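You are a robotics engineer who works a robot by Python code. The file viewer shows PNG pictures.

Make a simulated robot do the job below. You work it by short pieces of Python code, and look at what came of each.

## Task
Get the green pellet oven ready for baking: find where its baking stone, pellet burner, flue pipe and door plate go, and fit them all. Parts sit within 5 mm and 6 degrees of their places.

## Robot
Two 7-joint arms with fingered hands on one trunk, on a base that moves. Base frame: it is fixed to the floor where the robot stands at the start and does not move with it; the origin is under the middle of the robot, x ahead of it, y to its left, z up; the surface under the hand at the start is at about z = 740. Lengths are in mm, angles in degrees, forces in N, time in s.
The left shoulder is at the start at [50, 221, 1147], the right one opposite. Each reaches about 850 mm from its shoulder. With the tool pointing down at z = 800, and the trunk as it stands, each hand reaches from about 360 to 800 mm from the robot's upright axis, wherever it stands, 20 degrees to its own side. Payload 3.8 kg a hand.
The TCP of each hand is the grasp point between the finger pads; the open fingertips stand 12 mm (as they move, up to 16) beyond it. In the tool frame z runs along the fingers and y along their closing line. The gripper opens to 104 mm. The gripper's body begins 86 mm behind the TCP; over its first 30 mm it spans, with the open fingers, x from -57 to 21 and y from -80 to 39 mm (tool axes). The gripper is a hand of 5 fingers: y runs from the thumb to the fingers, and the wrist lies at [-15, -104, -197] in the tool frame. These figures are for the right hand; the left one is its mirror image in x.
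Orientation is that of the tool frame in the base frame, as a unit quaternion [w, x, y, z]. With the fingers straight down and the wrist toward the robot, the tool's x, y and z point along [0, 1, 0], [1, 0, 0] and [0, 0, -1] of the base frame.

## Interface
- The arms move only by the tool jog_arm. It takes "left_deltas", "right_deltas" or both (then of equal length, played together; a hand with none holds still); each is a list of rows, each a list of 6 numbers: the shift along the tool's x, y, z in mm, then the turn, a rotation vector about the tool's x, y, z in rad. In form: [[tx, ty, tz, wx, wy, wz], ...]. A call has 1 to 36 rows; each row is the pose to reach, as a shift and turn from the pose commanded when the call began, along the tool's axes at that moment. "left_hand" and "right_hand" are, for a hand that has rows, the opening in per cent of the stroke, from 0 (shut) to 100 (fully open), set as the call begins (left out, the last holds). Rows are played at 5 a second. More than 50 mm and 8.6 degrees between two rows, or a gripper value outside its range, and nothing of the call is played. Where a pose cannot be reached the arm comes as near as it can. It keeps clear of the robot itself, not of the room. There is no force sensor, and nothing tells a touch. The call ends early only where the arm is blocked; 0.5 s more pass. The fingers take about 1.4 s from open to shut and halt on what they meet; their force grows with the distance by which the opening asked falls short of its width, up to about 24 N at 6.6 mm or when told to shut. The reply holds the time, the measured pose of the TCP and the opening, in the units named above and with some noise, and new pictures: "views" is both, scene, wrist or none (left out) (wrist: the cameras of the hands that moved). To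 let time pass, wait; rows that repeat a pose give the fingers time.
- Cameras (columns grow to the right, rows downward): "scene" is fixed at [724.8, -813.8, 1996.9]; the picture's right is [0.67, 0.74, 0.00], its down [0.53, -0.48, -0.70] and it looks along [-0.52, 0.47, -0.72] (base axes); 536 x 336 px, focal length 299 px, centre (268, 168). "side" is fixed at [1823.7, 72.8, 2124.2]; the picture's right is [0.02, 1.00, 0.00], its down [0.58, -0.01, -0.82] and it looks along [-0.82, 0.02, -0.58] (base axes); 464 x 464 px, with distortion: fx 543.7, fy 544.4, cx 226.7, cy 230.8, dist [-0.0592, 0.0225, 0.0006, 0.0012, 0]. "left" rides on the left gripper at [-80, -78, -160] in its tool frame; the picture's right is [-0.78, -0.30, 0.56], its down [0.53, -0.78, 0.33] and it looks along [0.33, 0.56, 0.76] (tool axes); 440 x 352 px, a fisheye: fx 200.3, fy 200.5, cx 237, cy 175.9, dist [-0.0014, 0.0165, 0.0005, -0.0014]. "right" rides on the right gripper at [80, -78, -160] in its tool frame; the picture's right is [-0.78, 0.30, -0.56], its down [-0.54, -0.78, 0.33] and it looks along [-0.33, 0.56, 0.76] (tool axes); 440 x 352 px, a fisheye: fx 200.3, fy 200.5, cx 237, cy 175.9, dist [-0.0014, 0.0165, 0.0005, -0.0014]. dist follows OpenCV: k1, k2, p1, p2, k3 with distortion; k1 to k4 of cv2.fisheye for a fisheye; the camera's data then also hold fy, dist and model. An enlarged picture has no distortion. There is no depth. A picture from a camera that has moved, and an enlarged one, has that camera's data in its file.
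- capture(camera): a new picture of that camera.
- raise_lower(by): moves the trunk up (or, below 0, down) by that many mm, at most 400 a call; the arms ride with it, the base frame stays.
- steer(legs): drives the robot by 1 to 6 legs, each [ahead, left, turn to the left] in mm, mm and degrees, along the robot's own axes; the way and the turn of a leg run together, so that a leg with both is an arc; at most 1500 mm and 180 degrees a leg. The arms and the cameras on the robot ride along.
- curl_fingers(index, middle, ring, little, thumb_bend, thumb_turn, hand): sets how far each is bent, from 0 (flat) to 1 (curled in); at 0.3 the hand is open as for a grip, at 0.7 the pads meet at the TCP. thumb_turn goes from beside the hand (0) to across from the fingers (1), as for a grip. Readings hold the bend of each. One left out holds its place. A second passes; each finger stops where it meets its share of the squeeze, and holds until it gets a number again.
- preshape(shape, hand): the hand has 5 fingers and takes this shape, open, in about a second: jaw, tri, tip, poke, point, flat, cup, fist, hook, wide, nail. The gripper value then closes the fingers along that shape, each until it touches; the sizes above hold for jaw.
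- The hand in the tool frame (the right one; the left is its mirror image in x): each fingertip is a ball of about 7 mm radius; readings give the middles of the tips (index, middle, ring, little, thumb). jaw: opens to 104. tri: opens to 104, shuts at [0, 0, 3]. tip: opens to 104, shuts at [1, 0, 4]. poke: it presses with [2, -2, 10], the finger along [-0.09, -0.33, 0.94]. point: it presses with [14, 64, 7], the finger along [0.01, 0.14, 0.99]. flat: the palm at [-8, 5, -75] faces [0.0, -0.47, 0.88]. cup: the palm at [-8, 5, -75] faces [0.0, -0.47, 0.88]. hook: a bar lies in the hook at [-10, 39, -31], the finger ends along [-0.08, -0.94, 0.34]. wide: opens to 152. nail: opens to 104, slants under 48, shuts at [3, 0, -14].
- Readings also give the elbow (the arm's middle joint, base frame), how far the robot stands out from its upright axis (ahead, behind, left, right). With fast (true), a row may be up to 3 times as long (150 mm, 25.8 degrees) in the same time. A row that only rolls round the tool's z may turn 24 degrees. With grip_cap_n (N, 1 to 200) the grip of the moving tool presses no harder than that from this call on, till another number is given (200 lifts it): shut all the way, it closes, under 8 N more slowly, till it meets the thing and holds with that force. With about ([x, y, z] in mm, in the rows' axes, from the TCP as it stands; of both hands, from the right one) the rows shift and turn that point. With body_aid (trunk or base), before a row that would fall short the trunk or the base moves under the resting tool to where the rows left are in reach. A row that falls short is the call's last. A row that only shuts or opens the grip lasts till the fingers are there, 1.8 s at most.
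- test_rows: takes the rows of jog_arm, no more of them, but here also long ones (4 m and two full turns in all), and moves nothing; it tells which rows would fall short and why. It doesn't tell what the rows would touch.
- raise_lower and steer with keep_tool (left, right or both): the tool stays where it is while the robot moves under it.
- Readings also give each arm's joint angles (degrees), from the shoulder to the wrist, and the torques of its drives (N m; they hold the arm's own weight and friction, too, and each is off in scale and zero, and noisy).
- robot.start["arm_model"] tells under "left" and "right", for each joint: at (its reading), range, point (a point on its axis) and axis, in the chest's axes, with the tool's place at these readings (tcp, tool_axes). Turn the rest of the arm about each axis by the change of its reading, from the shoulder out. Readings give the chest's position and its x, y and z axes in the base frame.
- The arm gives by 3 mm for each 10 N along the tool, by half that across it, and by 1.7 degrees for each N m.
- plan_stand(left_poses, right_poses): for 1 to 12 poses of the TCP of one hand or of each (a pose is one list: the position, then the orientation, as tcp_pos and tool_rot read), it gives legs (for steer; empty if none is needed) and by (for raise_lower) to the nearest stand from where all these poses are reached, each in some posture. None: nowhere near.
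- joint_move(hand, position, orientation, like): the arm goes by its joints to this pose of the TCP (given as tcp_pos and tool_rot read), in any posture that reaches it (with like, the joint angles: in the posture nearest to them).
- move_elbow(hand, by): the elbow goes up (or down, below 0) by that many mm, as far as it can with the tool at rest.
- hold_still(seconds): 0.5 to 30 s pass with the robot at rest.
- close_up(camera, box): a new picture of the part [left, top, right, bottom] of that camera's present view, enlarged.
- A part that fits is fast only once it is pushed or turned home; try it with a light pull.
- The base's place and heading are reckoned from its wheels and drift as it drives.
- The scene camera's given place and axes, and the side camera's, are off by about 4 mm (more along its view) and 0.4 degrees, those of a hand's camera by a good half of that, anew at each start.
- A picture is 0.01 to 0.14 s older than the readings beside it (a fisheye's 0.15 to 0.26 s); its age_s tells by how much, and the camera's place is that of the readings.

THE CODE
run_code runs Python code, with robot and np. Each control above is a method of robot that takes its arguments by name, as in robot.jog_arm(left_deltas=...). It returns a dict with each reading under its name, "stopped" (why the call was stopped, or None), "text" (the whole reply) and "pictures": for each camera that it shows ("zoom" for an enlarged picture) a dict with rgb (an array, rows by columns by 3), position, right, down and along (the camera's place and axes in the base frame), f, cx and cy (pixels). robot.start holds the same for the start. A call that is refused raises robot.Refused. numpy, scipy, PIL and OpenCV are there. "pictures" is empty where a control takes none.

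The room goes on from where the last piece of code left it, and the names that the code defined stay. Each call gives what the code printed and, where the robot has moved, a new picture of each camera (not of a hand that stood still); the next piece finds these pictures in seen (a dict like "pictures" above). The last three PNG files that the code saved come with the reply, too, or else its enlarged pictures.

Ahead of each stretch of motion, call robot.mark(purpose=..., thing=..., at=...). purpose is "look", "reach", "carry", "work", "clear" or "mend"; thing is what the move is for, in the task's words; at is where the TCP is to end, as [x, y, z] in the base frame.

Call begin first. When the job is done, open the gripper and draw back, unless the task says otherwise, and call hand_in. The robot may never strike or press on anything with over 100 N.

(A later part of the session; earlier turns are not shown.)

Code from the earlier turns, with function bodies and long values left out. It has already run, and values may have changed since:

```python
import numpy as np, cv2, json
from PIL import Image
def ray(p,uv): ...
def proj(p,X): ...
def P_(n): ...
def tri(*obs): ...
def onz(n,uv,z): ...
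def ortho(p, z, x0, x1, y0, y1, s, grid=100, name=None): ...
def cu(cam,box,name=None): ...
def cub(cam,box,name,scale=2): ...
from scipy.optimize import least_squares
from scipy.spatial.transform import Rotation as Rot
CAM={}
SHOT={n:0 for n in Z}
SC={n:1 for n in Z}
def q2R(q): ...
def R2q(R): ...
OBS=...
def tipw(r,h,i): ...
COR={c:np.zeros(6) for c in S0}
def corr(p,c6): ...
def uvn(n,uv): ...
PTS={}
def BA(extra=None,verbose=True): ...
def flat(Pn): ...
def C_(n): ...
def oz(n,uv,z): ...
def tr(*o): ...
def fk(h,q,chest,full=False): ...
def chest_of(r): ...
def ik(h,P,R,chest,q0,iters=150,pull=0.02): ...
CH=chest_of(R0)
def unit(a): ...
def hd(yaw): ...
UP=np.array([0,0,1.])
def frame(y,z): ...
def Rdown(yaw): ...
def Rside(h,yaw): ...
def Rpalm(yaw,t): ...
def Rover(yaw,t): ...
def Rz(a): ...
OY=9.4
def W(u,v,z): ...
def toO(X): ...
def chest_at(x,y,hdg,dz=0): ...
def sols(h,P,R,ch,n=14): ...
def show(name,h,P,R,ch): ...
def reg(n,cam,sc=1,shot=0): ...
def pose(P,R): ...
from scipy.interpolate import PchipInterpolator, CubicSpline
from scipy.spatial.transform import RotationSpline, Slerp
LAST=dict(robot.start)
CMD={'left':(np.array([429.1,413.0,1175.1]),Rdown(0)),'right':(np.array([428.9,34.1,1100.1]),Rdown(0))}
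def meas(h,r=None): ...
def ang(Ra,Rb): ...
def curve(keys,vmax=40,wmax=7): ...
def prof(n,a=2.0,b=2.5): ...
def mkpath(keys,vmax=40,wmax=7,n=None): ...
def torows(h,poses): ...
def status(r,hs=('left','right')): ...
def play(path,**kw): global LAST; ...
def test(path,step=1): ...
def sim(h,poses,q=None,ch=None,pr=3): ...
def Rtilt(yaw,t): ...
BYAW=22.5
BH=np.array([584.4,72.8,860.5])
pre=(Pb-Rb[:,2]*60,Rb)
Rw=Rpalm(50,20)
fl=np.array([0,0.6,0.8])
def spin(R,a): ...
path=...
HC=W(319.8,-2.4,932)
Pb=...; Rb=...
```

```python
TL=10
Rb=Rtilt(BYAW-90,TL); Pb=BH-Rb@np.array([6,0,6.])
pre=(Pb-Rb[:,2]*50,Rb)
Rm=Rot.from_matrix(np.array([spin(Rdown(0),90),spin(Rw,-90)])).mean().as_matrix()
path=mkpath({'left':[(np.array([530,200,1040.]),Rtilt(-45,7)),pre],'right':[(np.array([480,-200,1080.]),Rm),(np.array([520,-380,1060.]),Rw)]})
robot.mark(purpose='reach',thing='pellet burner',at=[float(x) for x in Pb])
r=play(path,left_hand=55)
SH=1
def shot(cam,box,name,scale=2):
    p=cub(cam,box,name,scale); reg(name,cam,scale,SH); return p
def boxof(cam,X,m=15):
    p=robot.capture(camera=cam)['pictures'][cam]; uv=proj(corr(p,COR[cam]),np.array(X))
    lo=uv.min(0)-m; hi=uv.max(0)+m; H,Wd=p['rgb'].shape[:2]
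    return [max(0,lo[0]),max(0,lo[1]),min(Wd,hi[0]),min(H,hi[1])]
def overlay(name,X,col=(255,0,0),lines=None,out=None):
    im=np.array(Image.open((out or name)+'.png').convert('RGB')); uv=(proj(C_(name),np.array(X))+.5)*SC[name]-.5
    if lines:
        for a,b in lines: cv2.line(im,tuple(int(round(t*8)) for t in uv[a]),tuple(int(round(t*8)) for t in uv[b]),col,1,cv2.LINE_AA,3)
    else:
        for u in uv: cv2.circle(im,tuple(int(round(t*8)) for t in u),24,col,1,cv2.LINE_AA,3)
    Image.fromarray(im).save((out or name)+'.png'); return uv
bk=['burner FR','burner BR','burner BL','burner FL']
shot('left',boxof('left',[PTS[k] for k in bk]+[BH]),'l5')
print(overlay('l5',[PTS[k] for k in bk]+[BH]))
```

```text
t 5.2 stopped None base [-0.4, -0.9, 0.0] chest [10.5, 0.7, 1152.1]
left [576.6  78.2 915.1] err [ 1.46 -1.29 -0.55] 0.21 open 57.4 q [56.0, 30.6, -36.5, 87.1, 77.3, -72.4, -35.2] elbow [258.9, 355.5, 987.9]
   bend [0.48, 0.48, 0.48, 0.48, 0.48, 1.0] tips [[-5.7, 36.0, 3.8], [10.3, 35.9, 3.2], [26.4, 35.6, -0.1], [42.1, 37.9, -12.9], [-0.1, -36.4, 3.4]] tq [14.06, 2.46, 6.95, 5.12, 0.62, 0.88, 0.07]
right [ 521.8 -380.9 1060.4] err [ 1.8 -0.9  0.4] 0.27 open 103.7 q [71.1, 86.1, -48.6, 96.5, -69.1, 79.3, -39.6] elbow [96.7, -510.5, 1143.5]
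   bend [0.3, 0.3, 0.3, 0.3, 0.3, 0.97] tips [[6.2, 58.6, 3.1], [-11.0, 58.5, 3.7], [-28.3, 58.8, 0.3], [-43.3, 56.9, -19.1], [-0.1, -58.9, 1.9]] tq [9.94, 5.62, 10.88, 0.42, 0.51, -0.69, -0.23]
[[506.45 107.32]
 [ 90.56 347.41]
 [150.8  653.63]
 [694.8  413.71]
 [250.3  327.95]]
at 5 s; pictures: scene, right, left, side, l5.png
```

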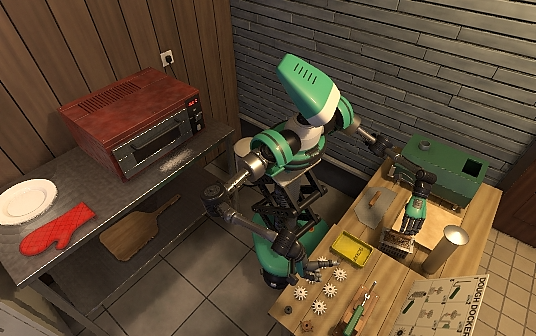

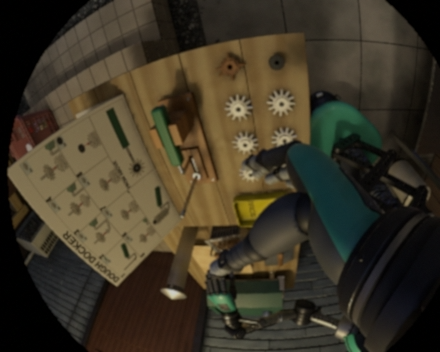

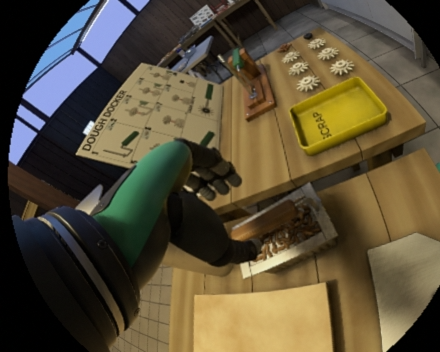

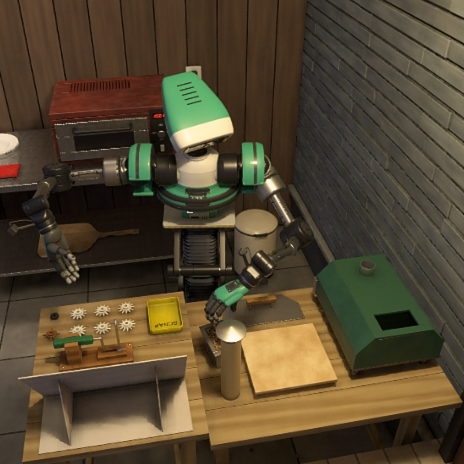

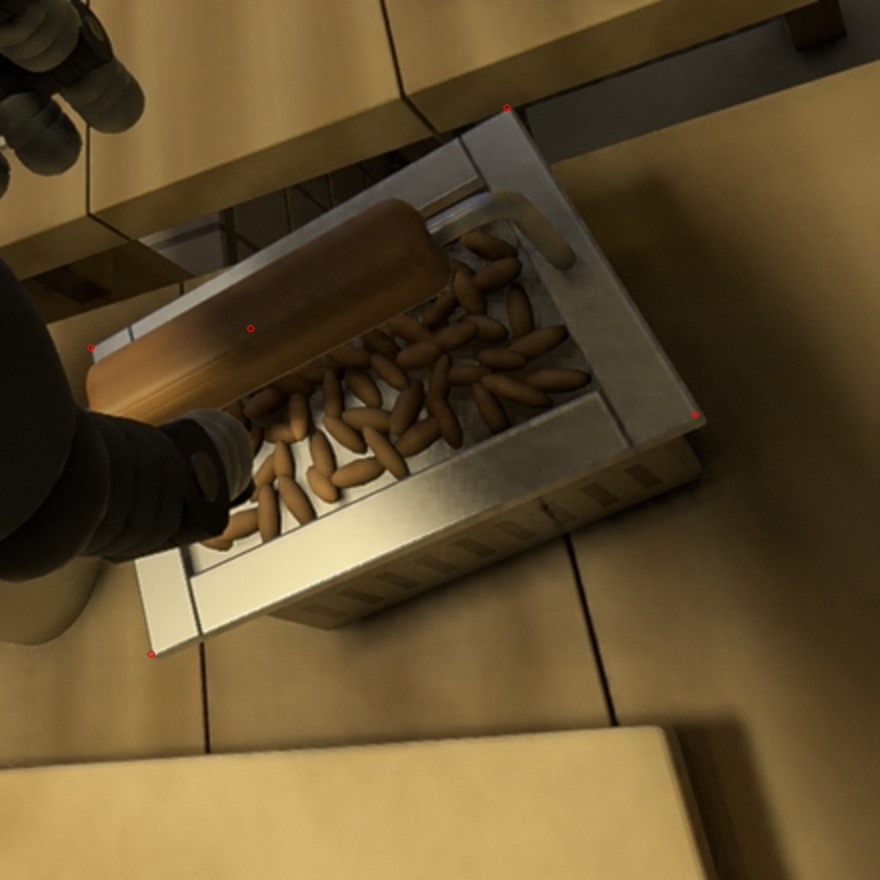

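```python
OBS['burner FR'].append(('l5',(510,106))); OBS['burner BR'].append(('l5',(91,349))); OBS['burner BL'].append(('l5',(154,657))); OBS['burner FL'].append(('l5',(706,422))); OBS['stone FR'].append(('l5',(664,726)))
BA(flat)
sk=['stone FL','stone BL','stone BR','stone FR']
shot('right',boxof('right',[PTS[k] for k in sk],10),'r6')
shot('side',[195,270,285,360],'a5')
shot('scene',[375,185,445,262],'c6')
```

```text
res bottom BR c5 1.4
  res door BR c2 1.4
  res door SR c2 1.3
  res burner FR c1 1.5
scene [-0.53  0.56  0.67  0.17 -0.38  0.22]
right [-3.2  -0.09 -5.23 -0.03 -0.11  0.15]
left [ 0.03 -0.78 -0.33  0.02  0.13 -0.07]
side [ 1.74 -1.86 -0.1  -0.1  -0.03 -0.1 ]
hole FR [604.15 558.46 931.72]
hole FL [584.51 677.52 931.63]
hole BR [672.2  569.12 931.7 ]
hole BL [652.47 687.74 931.73]
top BR [701.8  540.41 929.84]
top BL [670.61 727.16 929.73]
shoulder BR [710.27 489.11 870.95]
bottom BR [708.68 488.88 795.36]
top FR [328.37 478.66 929.96]
top FL [297.04 668.48 929.74]
shoulder FR [336.78 427.36 869.44]
collar [390.31 584.16 960.69]
stone FL [483.06 398.16 777.11]
stone BL [728.03 440.93 776.93]
stone BR [772.81 182.38 776.48]
stone FR [527.51 140.05 776.78]
cap tip [ 743.3   108.87 1032.55]
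door BL [423.3  382.18 743.92]
door BR [471.5   97.74 744.16]
door TL [296.93 311.51 743.76]
door TR [328.26 123.38 743.93]
door SR [393.28  84.03 743.86]
door SL [345.65 369.92 743.86]
burner FR [535.36   7.16 820.9 ]
burner BR [663.72  60.5  821.04]
burner BL [631.19 138.96 821.02]
burner FL [502.79  86.13 820.78]
table FL [204.19 730.7  732.58]
at 5 s; pictures: r6.png, a5.png, c6.png
```

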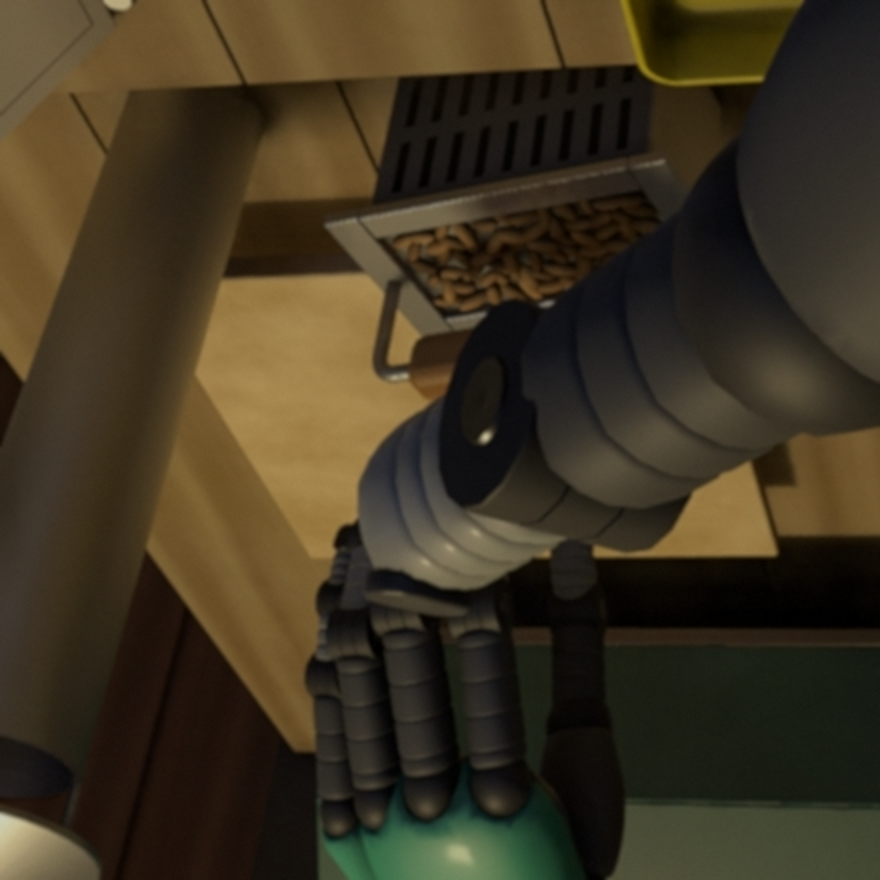

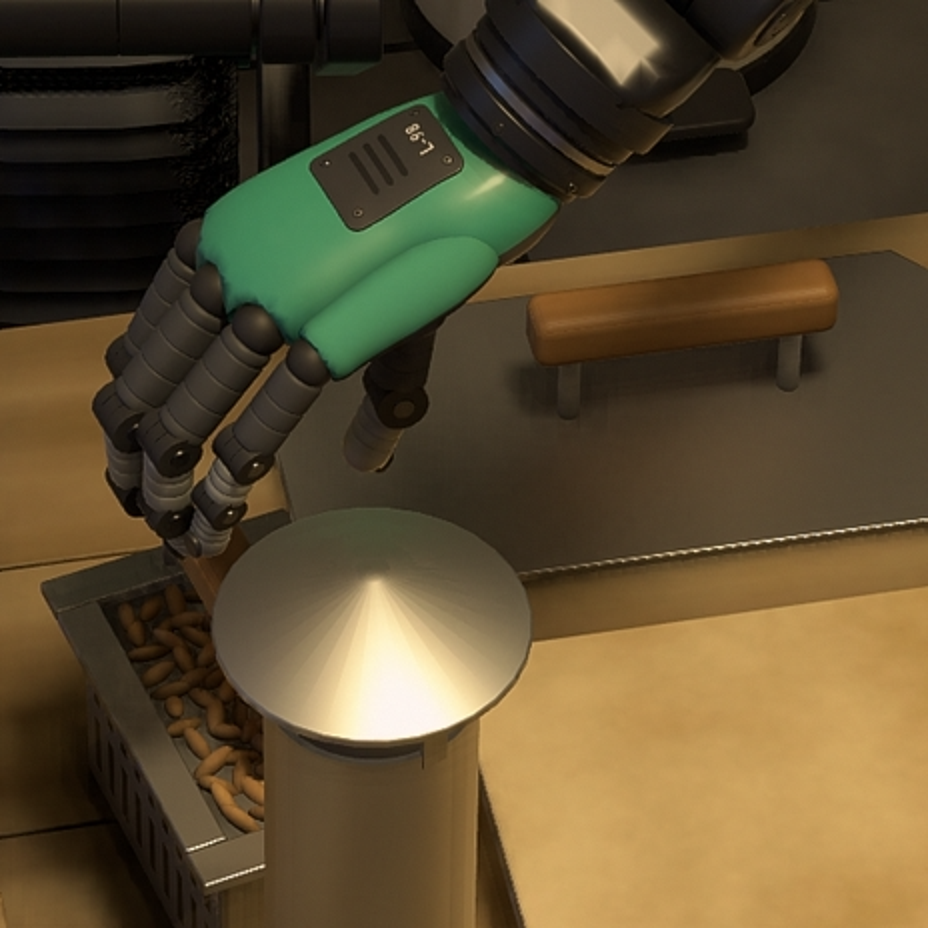

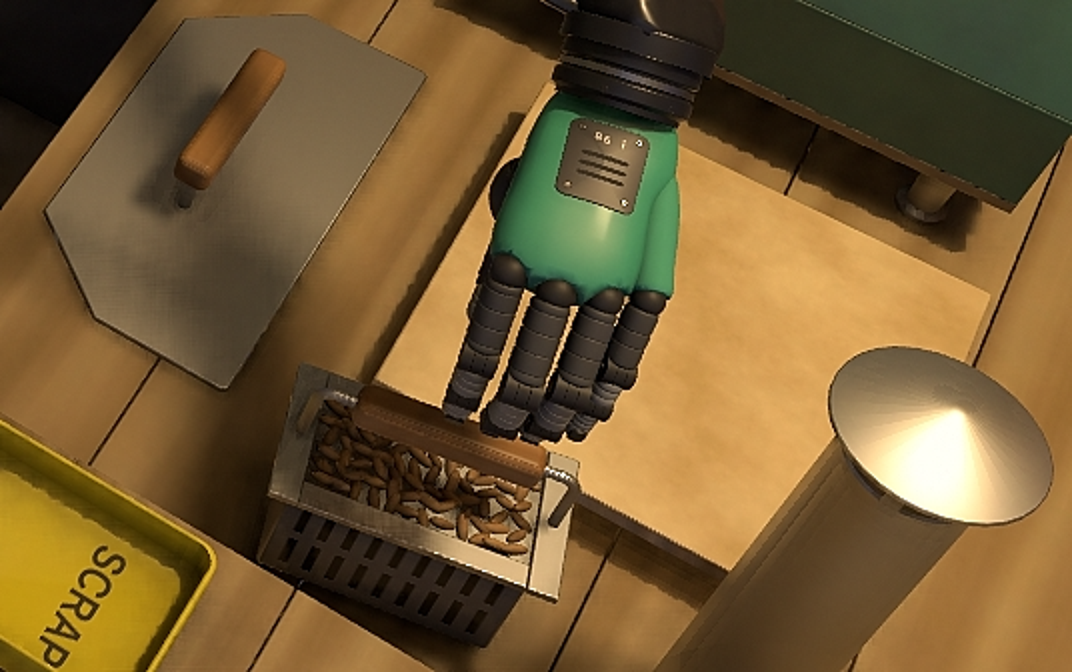

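```python
r=robot.capture(camera='side'); print(r.keys())
for h in CMD: CMD[h]=(CMD[h][0]+np.array([1.5,-1.0,0]),CMD[h][1])
BH=(sum(PTS[k] for k in bk)/4); BH[2]=860.5; print(BH)
Pb=BH-Rb@np.array([6,0,1.])
play(mkpath({'left':[(Pb,Rb)]},vmax=22))
r=play({'left':[CMD['left']]},left_hand=0)
shot('left',[170,130,350,290],'l6')
```

```text
dict_keys(['stopped', 'text', 'taken', 'pictures'])
[583.27  73.19 860.5 ]
t 6.6 stopped None base [-0.4, -0.9, 0.0] chest [10.5, 0.7, 1152.1]
left [576.4  72.3 861.6] err [-1.26  1.25  0.12] 0.21 open 57.4 q [51.7, 29.1, -37.9, 84.1, 75.5, -67.5, -39.4] elbow [249.6, 348.5, 973.9]
   bend [0.48, 0.48, 0.48, 0.48, 0.48, 1.0] tips [[-5.7, 36.0, 3.8], [10.3, 35.9, 3.2], [26.4, 35.6, -0.1], [42.1, 37.9, -12.9], [-0.1, -36.4, 3.4]] tq [14.21, 1.25, 6.5, 5.1, 0.64, 0.89, -0.02]
t 9.4 stopped None base [-0.4, -0.9, 0.0] chest [10.8, 0.9, 1152.1]
left [576.3  72.2 861.6] err [-1.36  1.15  0.12] 0.13 open 12.5 q [51.8, 29.1, -38.0, 84.2, 75.5, -67.6, -39.3] elbow [249.6, 348.5, 973.9]
   bend [0.64, 0.64, 0.64, 0.69, 0.64, 1.0] tips [[-6.4, 13.5, 4.0], [11.2, 14.8, 4.1], [28.0, 15.5, -0.1], [42.8, 9.9, -12.3], [-1.2, -15.1, 3.0]] tq [15.71, 1.09, 7.03, 6.66, 1.06, 0.94, 0.12]
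at 9 s; pictures: scene, left, side, l6.png
```

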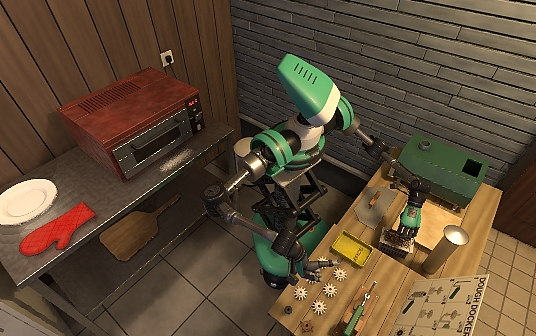

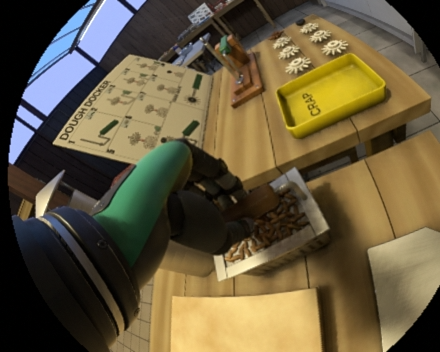

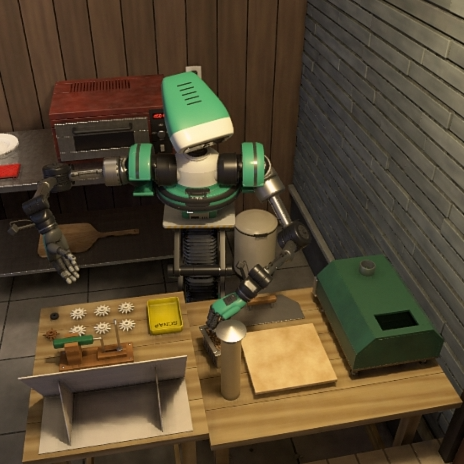

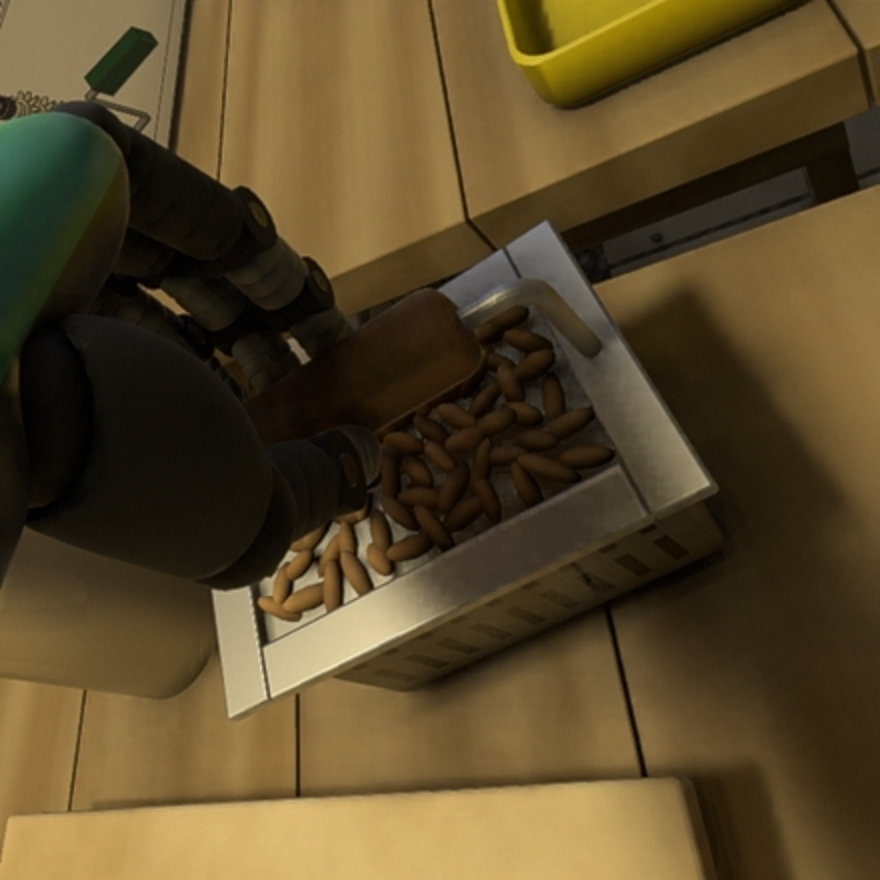

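```python
for h in CMD: CMD[h]=(CMD[h][0]-np.array([1.5,-1.0,0]),CMD[h][1])
Tb0=meas('left')
Rp=Rtilt(OY,TL)
robot.mark(purpose='carry',thing='pellet burner',at=[628.,618.,975.])
r=play(mkpath({'left':[(CMD['left'][0]+np.array([-5,0,70]),Rb)]},vmax=25))
SH=2
shot('left',[170,130,350,290],'l7')
shot('scene',[375,185,445,262],'c7')
```

```text
t 10.7 stopped None base [-0.4, -0.9, 0.0] chest [12.3, 1.2, 1152.6]
left [572.1  71.8 931.8] err [ 0.94 -0.25  0.32] 0.07 open 11.9 q [57.0, 30.3, -36.0, 89.0, 76.7, -74.0, -32.6] elbow [264.4, 352.3, 994.5]
   bend [0.64, 0.65, 0.65, 0.69, 0.64, 1.0] tips [[-6.4, 13.5, 4.0], [11.3, 14.4, 4.3], [26.8, 14.5, -0.3], [42.8, 9.9, -12.3], [-2.0, -14.7, 2.5]] tq [17.14, 1.05, 8.46, 5.83, 1.06, 1.41, 0.06]
at 11 s; pictures: scene, left, side, l7.png, c7.png
```

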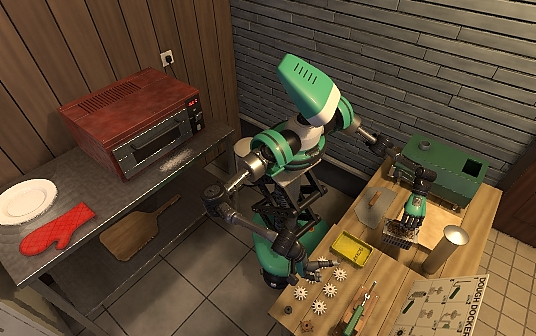

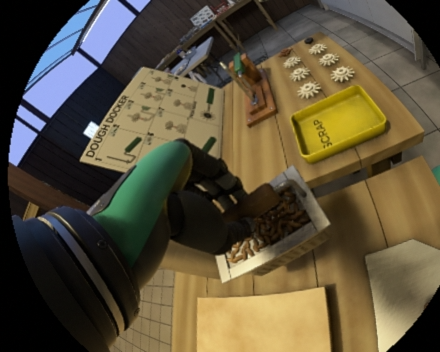

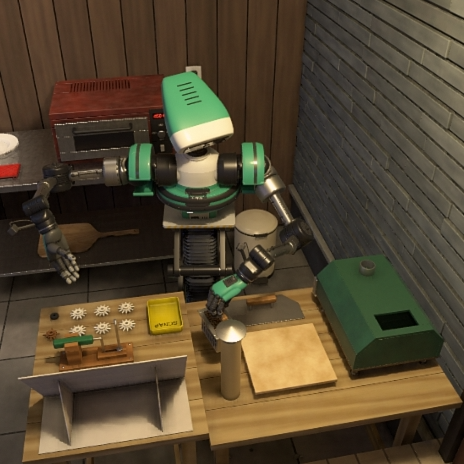

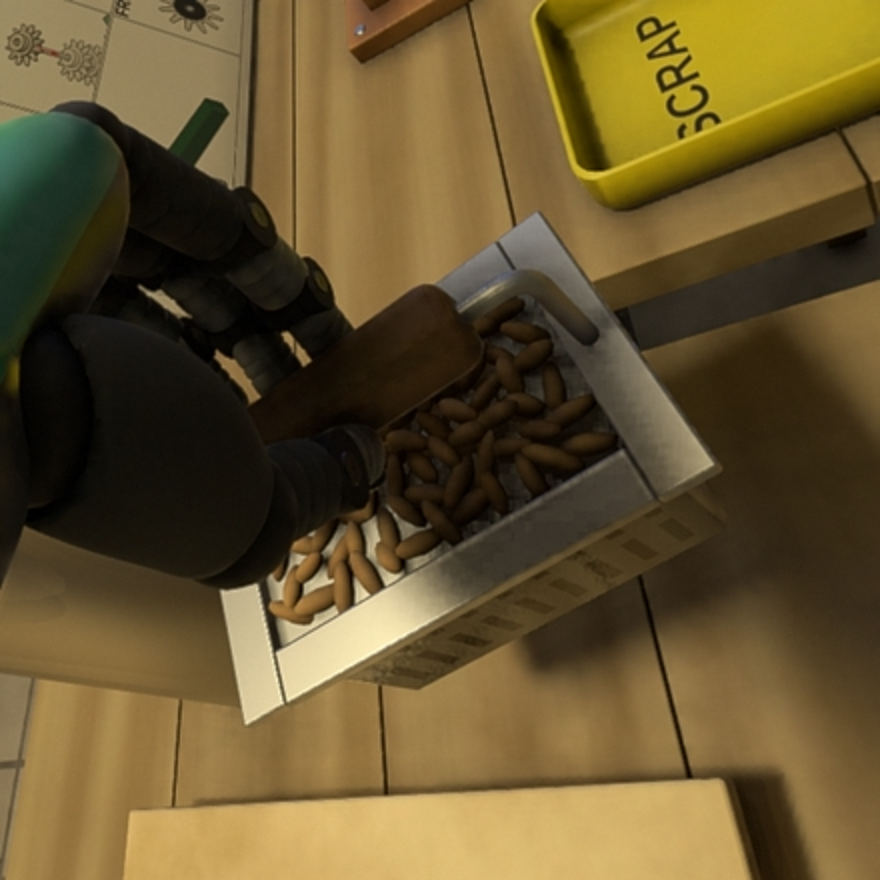

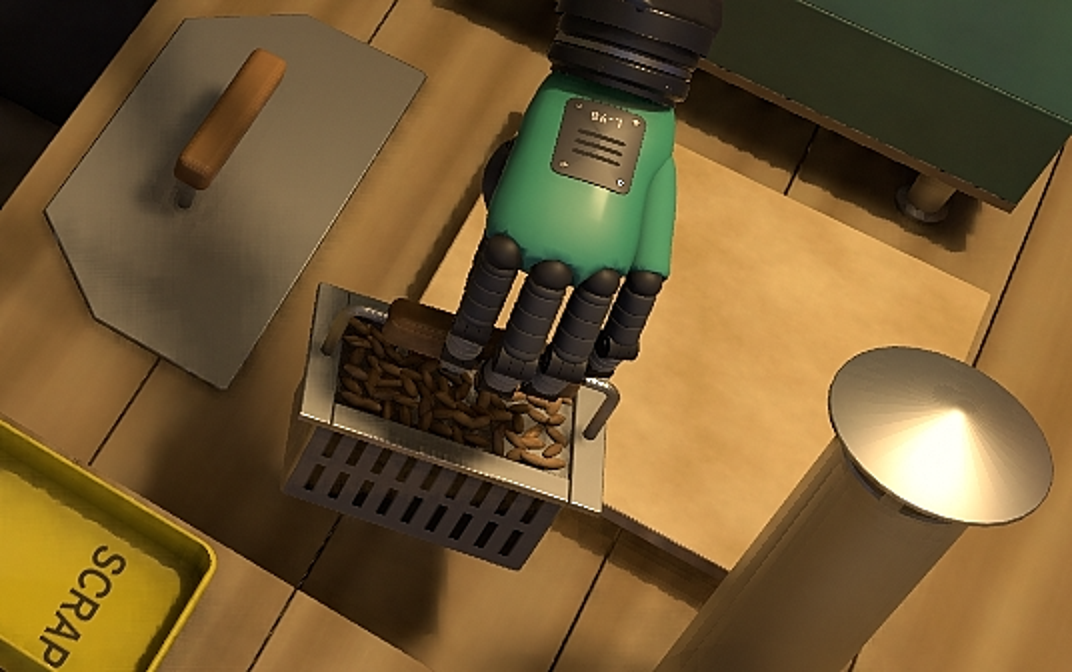

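```python
def fitpose(model,obs,P0,R0_,verbose=True):
    def f(x):
        R=Rot.from_rotvec(x[3:]).as_matrix()@R0_; r=[]
        for k,n,uv in obs:
            o,d=ray(C_(n),uvn(n,uv)); v=P0+x[:3]+R@np.array(model[k],float)-o; r+=list(v-d*(v@d))
        return np.array(r)
    s=least_squares(f,np.zeros(6),x_scale=[1,1,1,.01,.01,.01]); x=s.x
    if verbose: print('res',np.linalg.norm(s.fun.reshape(-1,3),axis=1))
    return P0+x[:3],Rot.from_rotvec(x[3:]).as_matrix()@R0_
def eul(R): return Rot.from_matrix(R).as_euler('ZYX',degrees=True)
BM={'FR':(-69.5,-42.6,0),'BR':(69.5,-42.6,0),'BL':(69.5,42.6,0),'FL':(-69.5,42.6,0),'bFR':(-58,-32,-81),'bBR':(58,-32,-81),'bBL':(58,32,-81),'bFL':(-58,32,-81)}
obs=[('FR','l7',(539,210)),('FL','l7',(722,468)),('BL','l7',(248,726)),('bBL','l7',(418,689)),('FR','c7',(298,416)),('FL','c7',(319,283)),('BR','c7',(603,512)),('bFR','c7',(282,488)),('bBR','c7',(519,571))]
Pq,Rq=fitpose(BM,obs,np.array([580,73,890.]),Rz(22.5)); print(Pq,eul(Rq))
Pq2,Rq2=fitpose(BM,obs[:4],np.array([580,73,890.]),Rz(22.5)); print(Pq2,eul(Rq2))
Ph,Rh=meas('left')
def rel(A,B): return A[1].T@(B[0]-A[0]),A[1].T@B[1]
def mul(A,B): return A[0]+A[1]@B[0],A[1]@B[1]
def inv(A): return -A[1].T@A[0],A[1].T
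G=rel((Ph,Rh),(Pq,Rq))
HC=sum(PTS[k] for k in ['hole FR','hole FL','hole BR','hole BL'])/4; print(HC)
hover=mul((HC+UP*(81+18),Rz(OY+90)),inv(G)); print(hover, ang(hover[1],Rp))
path=mkpath({'left':[(np.array([560,130,1040.]),Rtilt(-58,TL)),(np.array([570,380,1085.]),Rtilt(-22,TL)),hover]})
print(len(path['left'])); test(path); sim('left',path['left'],pr=4)
```

```text
res [0.39 0.7  1.15 0.91 0.93 1.15 1.02 2.71 0.29]
[576.36  72.58 891.66] [25.89  0.66 -0.87]
res [0.34 0.3  0.43 0.31]
[576.32  72.54 891.05] [26.01  0.42 -1.95]
[628.33 623.21 931.7 ]
(array([ 628.55,  618.56, 1070.8 ]), array([[-0.1 ,  0.98,  0.16],
       [ 0.99,  0.1 ,  0.03],
       [ 0.01,  0.16, -0.99]])) 3.5849339464432712
18
every row is in reach
left fingertips at the last pose, as now bent (base frame): [[645.0, 614.0, 1070.0], [643.0, 631.0, 1070.0], [641.0, 647.0, 1074.0], [633.0, 662.0, 1085.0], [616.0, 615.0, 1066.0]]
0 [570.  75. 943.] [ 58.  32. -37.  90.  77. -74. -31.] [264. 360. 999.] 
4 [ 560.  163. 1053.] [ 66.  46. -33.  99.  83. -78. -15.] [ 247.  421. 1056.] 
8 [ 566.  317. 1082.] [ 65.  64. -29.  97.  85. -75.  -7.] [ 182.  479. 1093.] 
12 [ 584.  473. 1084.] [ 67.  70. -29.  82.  81. -72.  -8.] [ 160.  493. 1112.] 
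16 [ 625.  610. 1072.] [ 85.  58. -35.  45.  66. -70. -19.] [ 221.  461. 1134.] 
17 [ 629.  619. 1071.] [ 88.  57. -36.  41.  65. -69. -21.] [ 228.  457. 1139.]
at 11 s; pictures: scene, side
```

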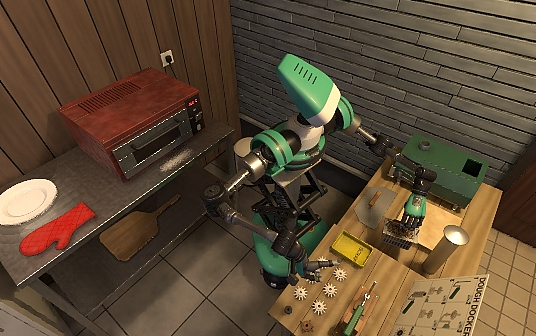

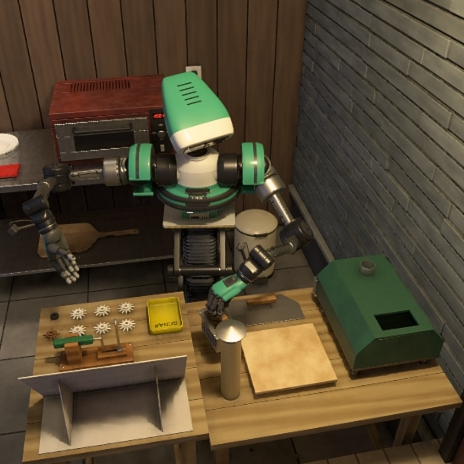

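```python
path=mkpath({'left':[(np.array([560,130,1040.]),Rtilt(-58,TL)),(np.array([570,380,1085.]),Rtilt(-22,TL)),hover]},vmax=34,wmax=6)
r=play(path)
SH=3
shot('left',[170,130,350,290],'l8')
shot('scene',[440,125,505,185],'c8')
shot('side',[368,262,440,334],'a8')
```

```text
t 15.5 stopped None base [-0.4, -0.9, 0.0] chest [11.9, 1.2, 1153.5]
left [ 630.   618.8 1070.4] err [ 1.45  0.24 -0.4 ] 0.14 open 11.8 q [84.9, 52.3, -22.3, 39.6, 54.2, -72.4, -23.5] elbow [238.6, 444.3, 1132.4]
   bend [0.64, 0.65, 0.65, 0.69, 0.64, 1.0] tips [[-2.5, 13.2, 4.0], [11.3, 14.4, 4.3], [27.5, 14.1, 0.8], [42.8, 9.9, -12.3], [1.1, -14.9, 3.0]] tq [16.55, 4.43, 5.05, 7.92, 0.72, 1.69, 0.04]
at 15 s; pictures: scene, left, side, l8.png, c8.png, a8.png
```

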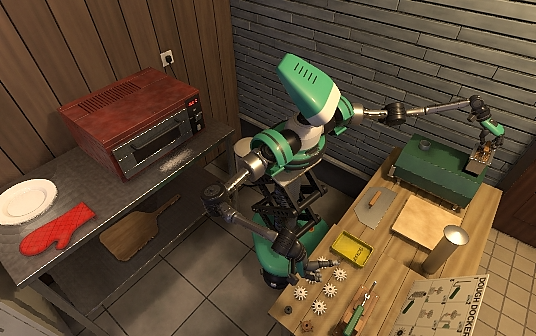

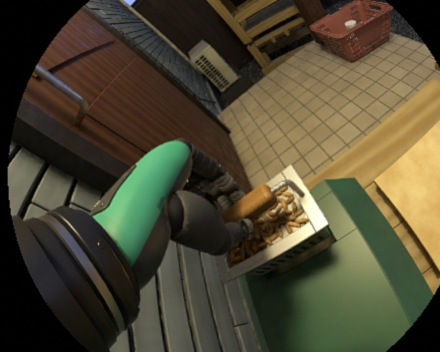

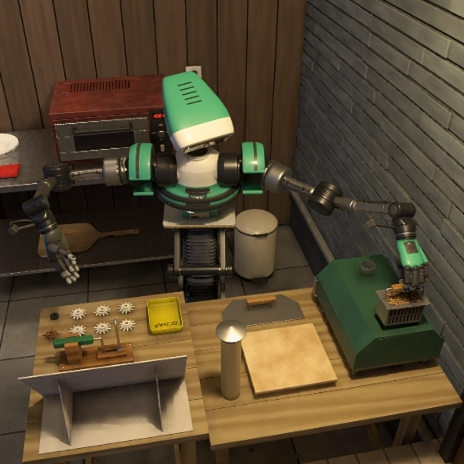

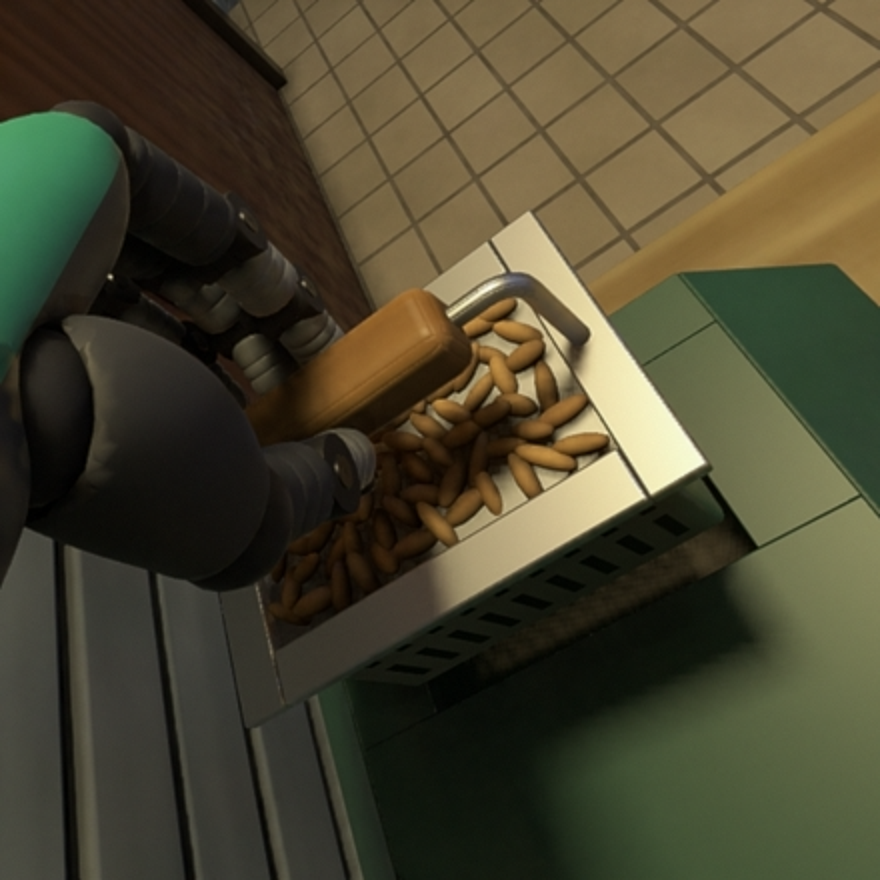

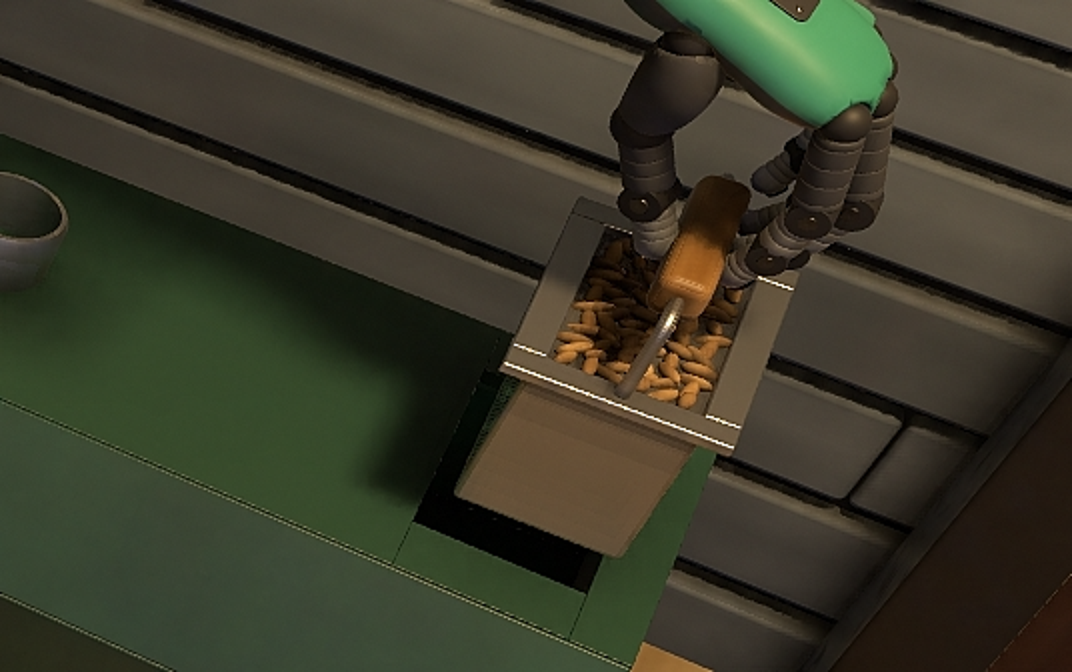

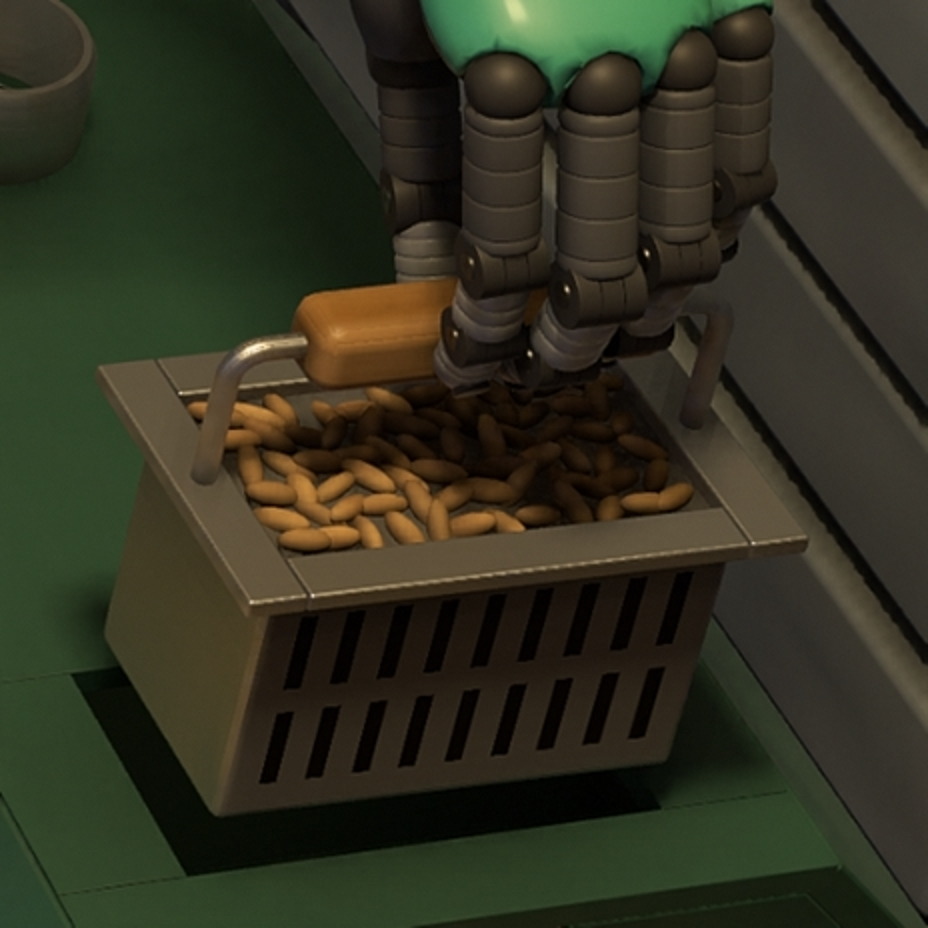

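```python
OBS['hole FR']+=[('l8',(756,549)),('c8',(414,520)),('a8',(72,673))]
OBS['hole BR']+=[('c8',(586,593)),('a8',(187,876))]
OBS['hole BL']+=[('a8',(662,809))]
OBS['hole FL']+=[('l8',(437,712))]
OBS['shoulder BR']+=[('l8',(835,264))]
OBS['top BR']+=[('l8',(680,273)),('c8',(630,668))]
BA(flat,False)
hk=['hole FR','hole FL','hole BR','hole BL']
HC=sum(PTS[k] for k in hk)/4; print(HC,[toO(PTS[k]) for k in hk],COR)
obs=[('FR','l8',(530,210)),('FL','l8',(710,465)),('BL','l8',(248,728)),('FL','c8',(503,361)),('FR','c8',(733,448)),('BL','c8',(579,198)),('bFL','c8',(452,495)),('bFR','c8',(620,559)),
('FL','a8',(98,367)),('FR','a8',(250,603)),('BR','a8',(807,539)),('bFL','a8',(102,636)),('bFR','a8',(217,817)),('bBR','a8',(666,762))]
Pq,Rq=fitpose(BM,obs,HC+UP*99,Rz(99.4)); print(toO(Pq),eul(Rq))
for k,n,uv in [('bFL',0,0)]:
    print(toO(tr(('c8',(452,495)),('a8',(102,636)))[0]),toO(tr(('c8',(620,559)),('a8',(217,817)))[0]))
    print(toO(tr(('c8',(503,361)),('a8',(98,367)))[0]),toO(tr(('c8',(733,448)),('a8',(250,603)))[0]))
for k in BM: print(k,toO(Pq+Rq@np.array(BM[k])))
```

```text
res bottom BR c5 1.5
  res door BR c2 1.3
  res door SR c2 1.4
  res burner FR c1 1.5
[627.94 623.78 931.8 ] [array([284.57, -61.86, 931.92]), array([284.39,  59.57, 931.61]), array([353.72, -62.24, 931.81]), array([353.66,  58.72, 931.86])] {'scene': array([-0.79,  0.96, -0.03,  0.18, -0.38,  0.2 ]), 'right': array([-3.21, -0.03, -5.35, -0.01, -0.14,  0.16]), 'left': array([ 0.12, -0.43, -0.4 ,  0.02,  0.14, -0.04]), 'side': array([ 1.75, -1.79, -0.85, -0.1 , -0.03, -0.14])}
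res [1.15 1.07 1.1  0.35 0.33 1.56 1.27 2.14 1.12 0.67 1.43 1.16 1.55 0.86]
[ 320.99   -0.42 1029.72] [99.76  1.38 -1.47]
[291.23 -60.51 950.82] [356.33 -60.01 953.39]
[ 279.04  -69.56 1029.62] [ 364.18  -69.59 1031.91]
FR [ 364.01  -69.6  1032.49]
BR [ 363.14   69.35 1029.14]
BL [ 277.97   68.77 1026.96]
FL [ 278.84  -70.19 1030.31]
bFR [355.42 -60.12 950.99]
bBR [354.7   55.84 948.19]
bBL [290.72  55.41 946.56]
bFL [291.45 -60.56 949.35]
at 15 s; pictures: none, as the robot has not moved
```

```python
G=rel(meas('left'),(Pq,Rq))
def bur(z): return mul((HC+UP*z,Rz(OY+90)),inv(G))
r=play(mkpath({'left':[bur(81+4)]},vmax=8,wmax=2))
SH=4
shot('left',[170,130,350,290],'l9')
shot('scene',[440,125,505,185],'c9')
shot('side',[368,262,440,334],'a9')
Pq,Rq=mul(meas('left'),G)
for n in ['l9','c9','a9']:
    overlay(n,[Pq+Rq@np.array(BM[k]) for k in BM]); overlay(n,[PTS[k] for k in hk],(0,255,255))
print(toO(Pq),eul(Rq))
```

```text
t 17.4 stopped None base [-0.4, -0.9, 0.0] chest [11.9, 1.2, 1153.5]
left [ 631.7  618.3 1056.4] err [ 2.26  1.63 -0.92] 0.25 open 12.2 q [84.1, 51.8, -22.9, 39.3, 53.5, -72.1, -23.9] elbow [238.9, 442.7, 1128.4]
   bend [0.66, 0.65, 0.65, 0.69, 0.64, 1.0] tips [[-6.2, 13.5, 4.5], [11.2, 12.9, 3.5], [27.5, 14.1, 0.8], [42.8, 9.9, -12.3], [1.1, -15.8, 2.8]] tq [16.81, 4.4, 4.69, 8.09, 0.69, 1.57, 0.04]
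[ 321.61   -0.2  1015.88] [99.64 -0.02 -0.08]
at 17 s; pictures: scene, left, side, l9.png, c9.png, a9.png
```

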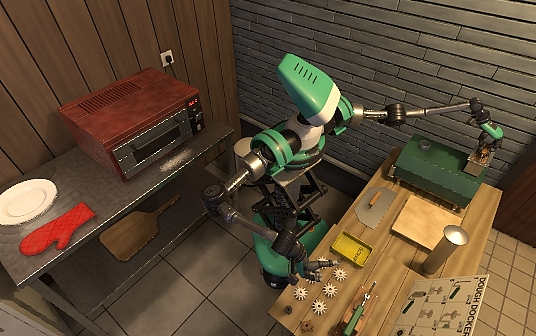

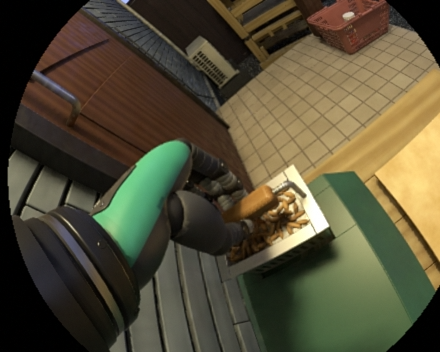

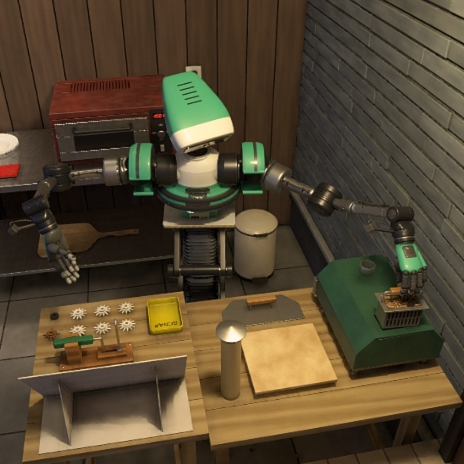

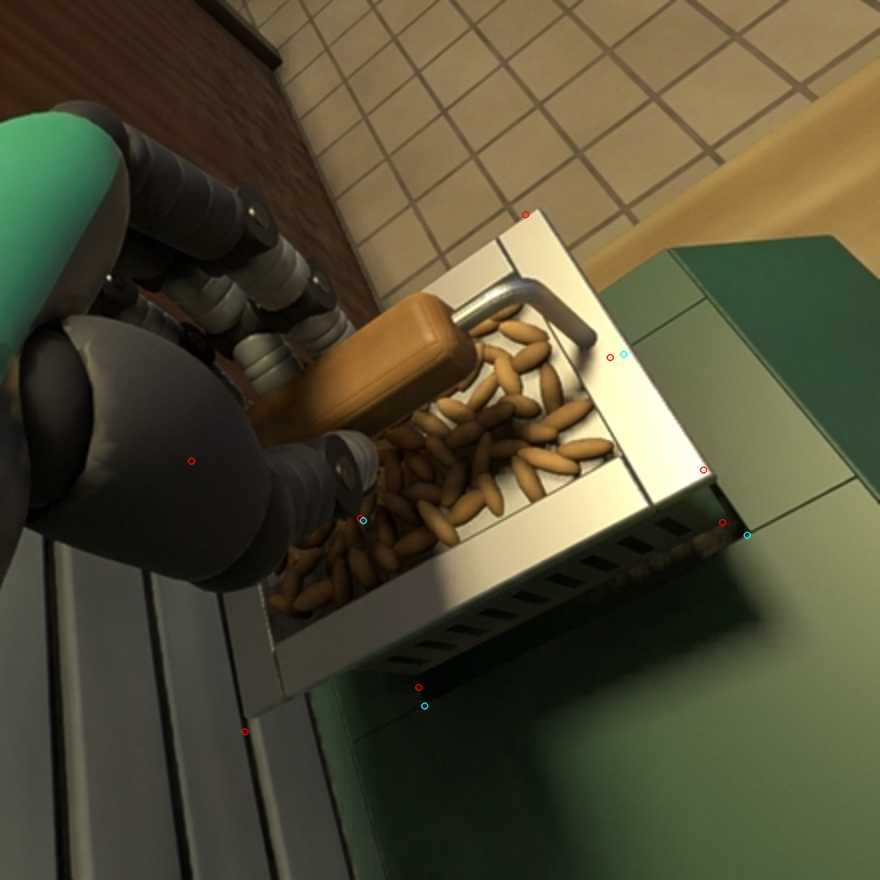

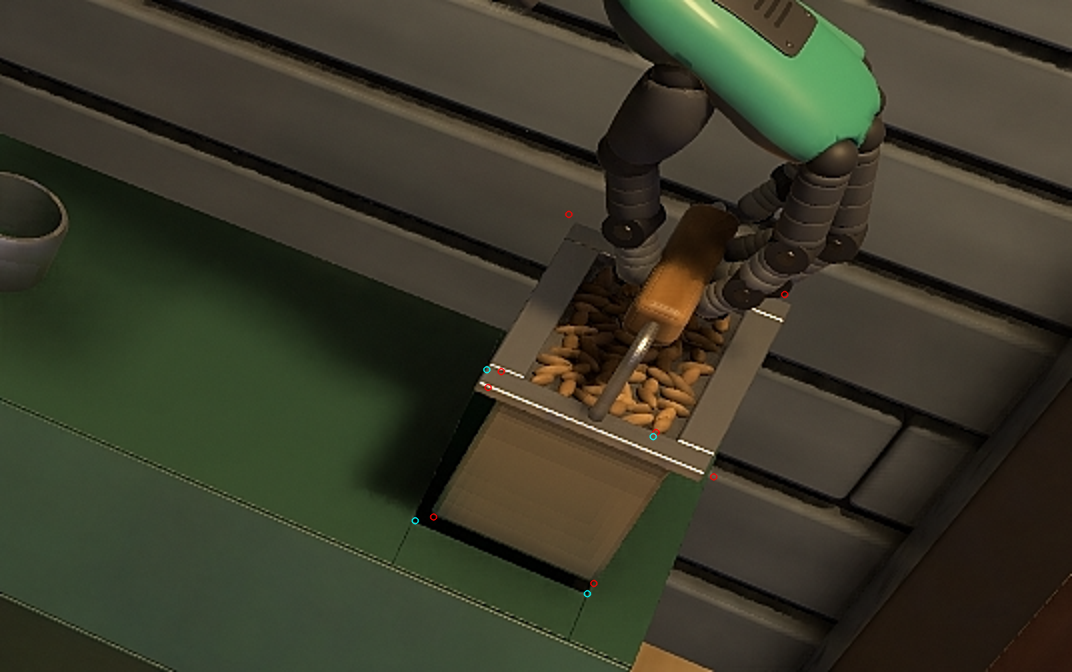

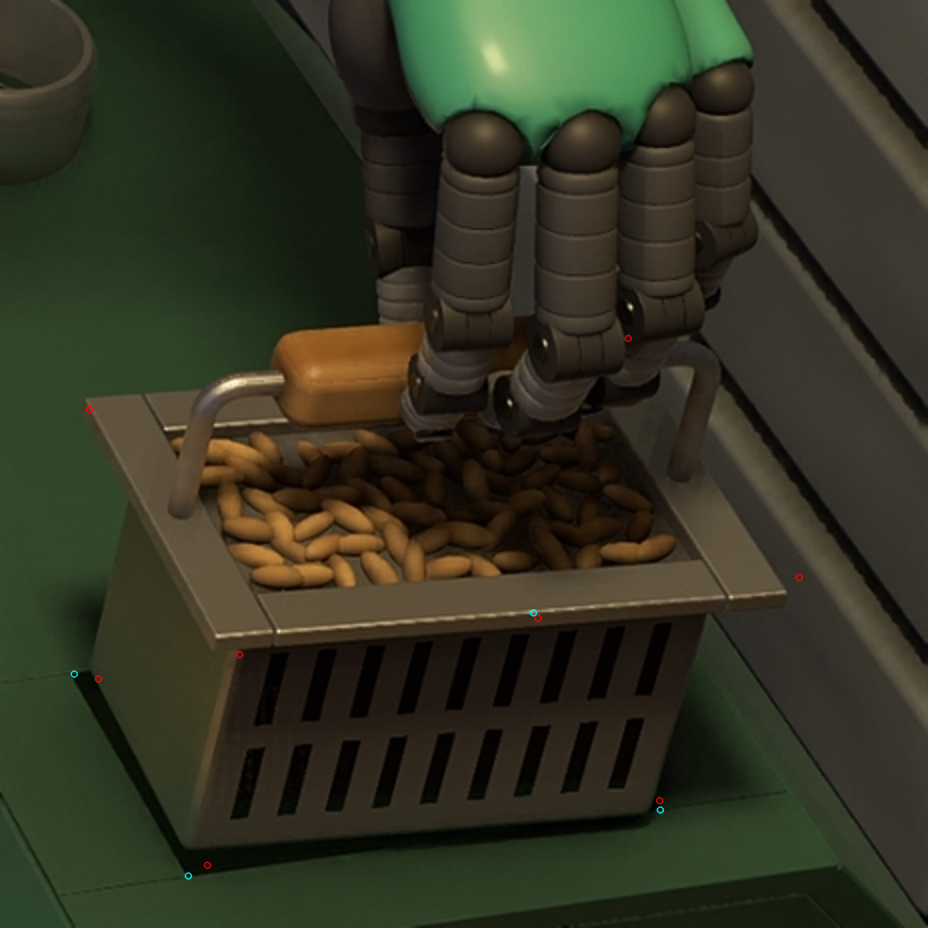

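```python
obs=[('FR','l9',(538,208)),('FL','l9',(716,475)),('BL','l9',(247,720)),('FL','c9',(479,381)),('FR','c9',(704,473)),('BL','c9',(574,225)),('BR','c9',(791,303)),('bFL','c9',(431,514)),('bFR','c9',(592,581)),
('FL','a9',(86,400)),('FR','a9',(217,636)),('BR','a9',(786,592)),('bFL','a9',(91,668)),('bFR','a9',(184,851)),('bBR','a9',(652,817))]
Pq,Rq=fitpose(BM,obs,HC+UP*85,Rz(99.4)); print(toO(Pq),eul(Rq))
for k in BM: print(k,toO(Pq+Rq@np.array(BM[k])))
print(toO(tr(('c9',(431,514)),('a9',(91,668)))[0]),toO(tr(('c9',(592,581)),('a9',(184,851)))[0]))
```

```text
res [0.04 1.86 0.71 0.5  0.53 2.07 0.19 1.02 1.7  1.22 0.26 0.89 1.32 1.09 1.37]
[ 321.6    -2.37 1016.66] [96.77  1.29 -1.35]
FR [ 360.96  -73.71 1019.22]
BR [ 367.33   65.11 1016.1 ]
BL [ 282.24   68.97 1014.09]
FL [ 275.87  -69.85 1017.21]
bFR [352.72 -63.65 937.76]
bBR [358.04  52.2  935.15]
bBL [294.13  55.1  933.64]
bFL [288.81 -60.75 936.25]
[288.52 -60.   937.11] [352.55 -63.89 939.63]
at 17 s; pictures: none, as the robot has not moved
```

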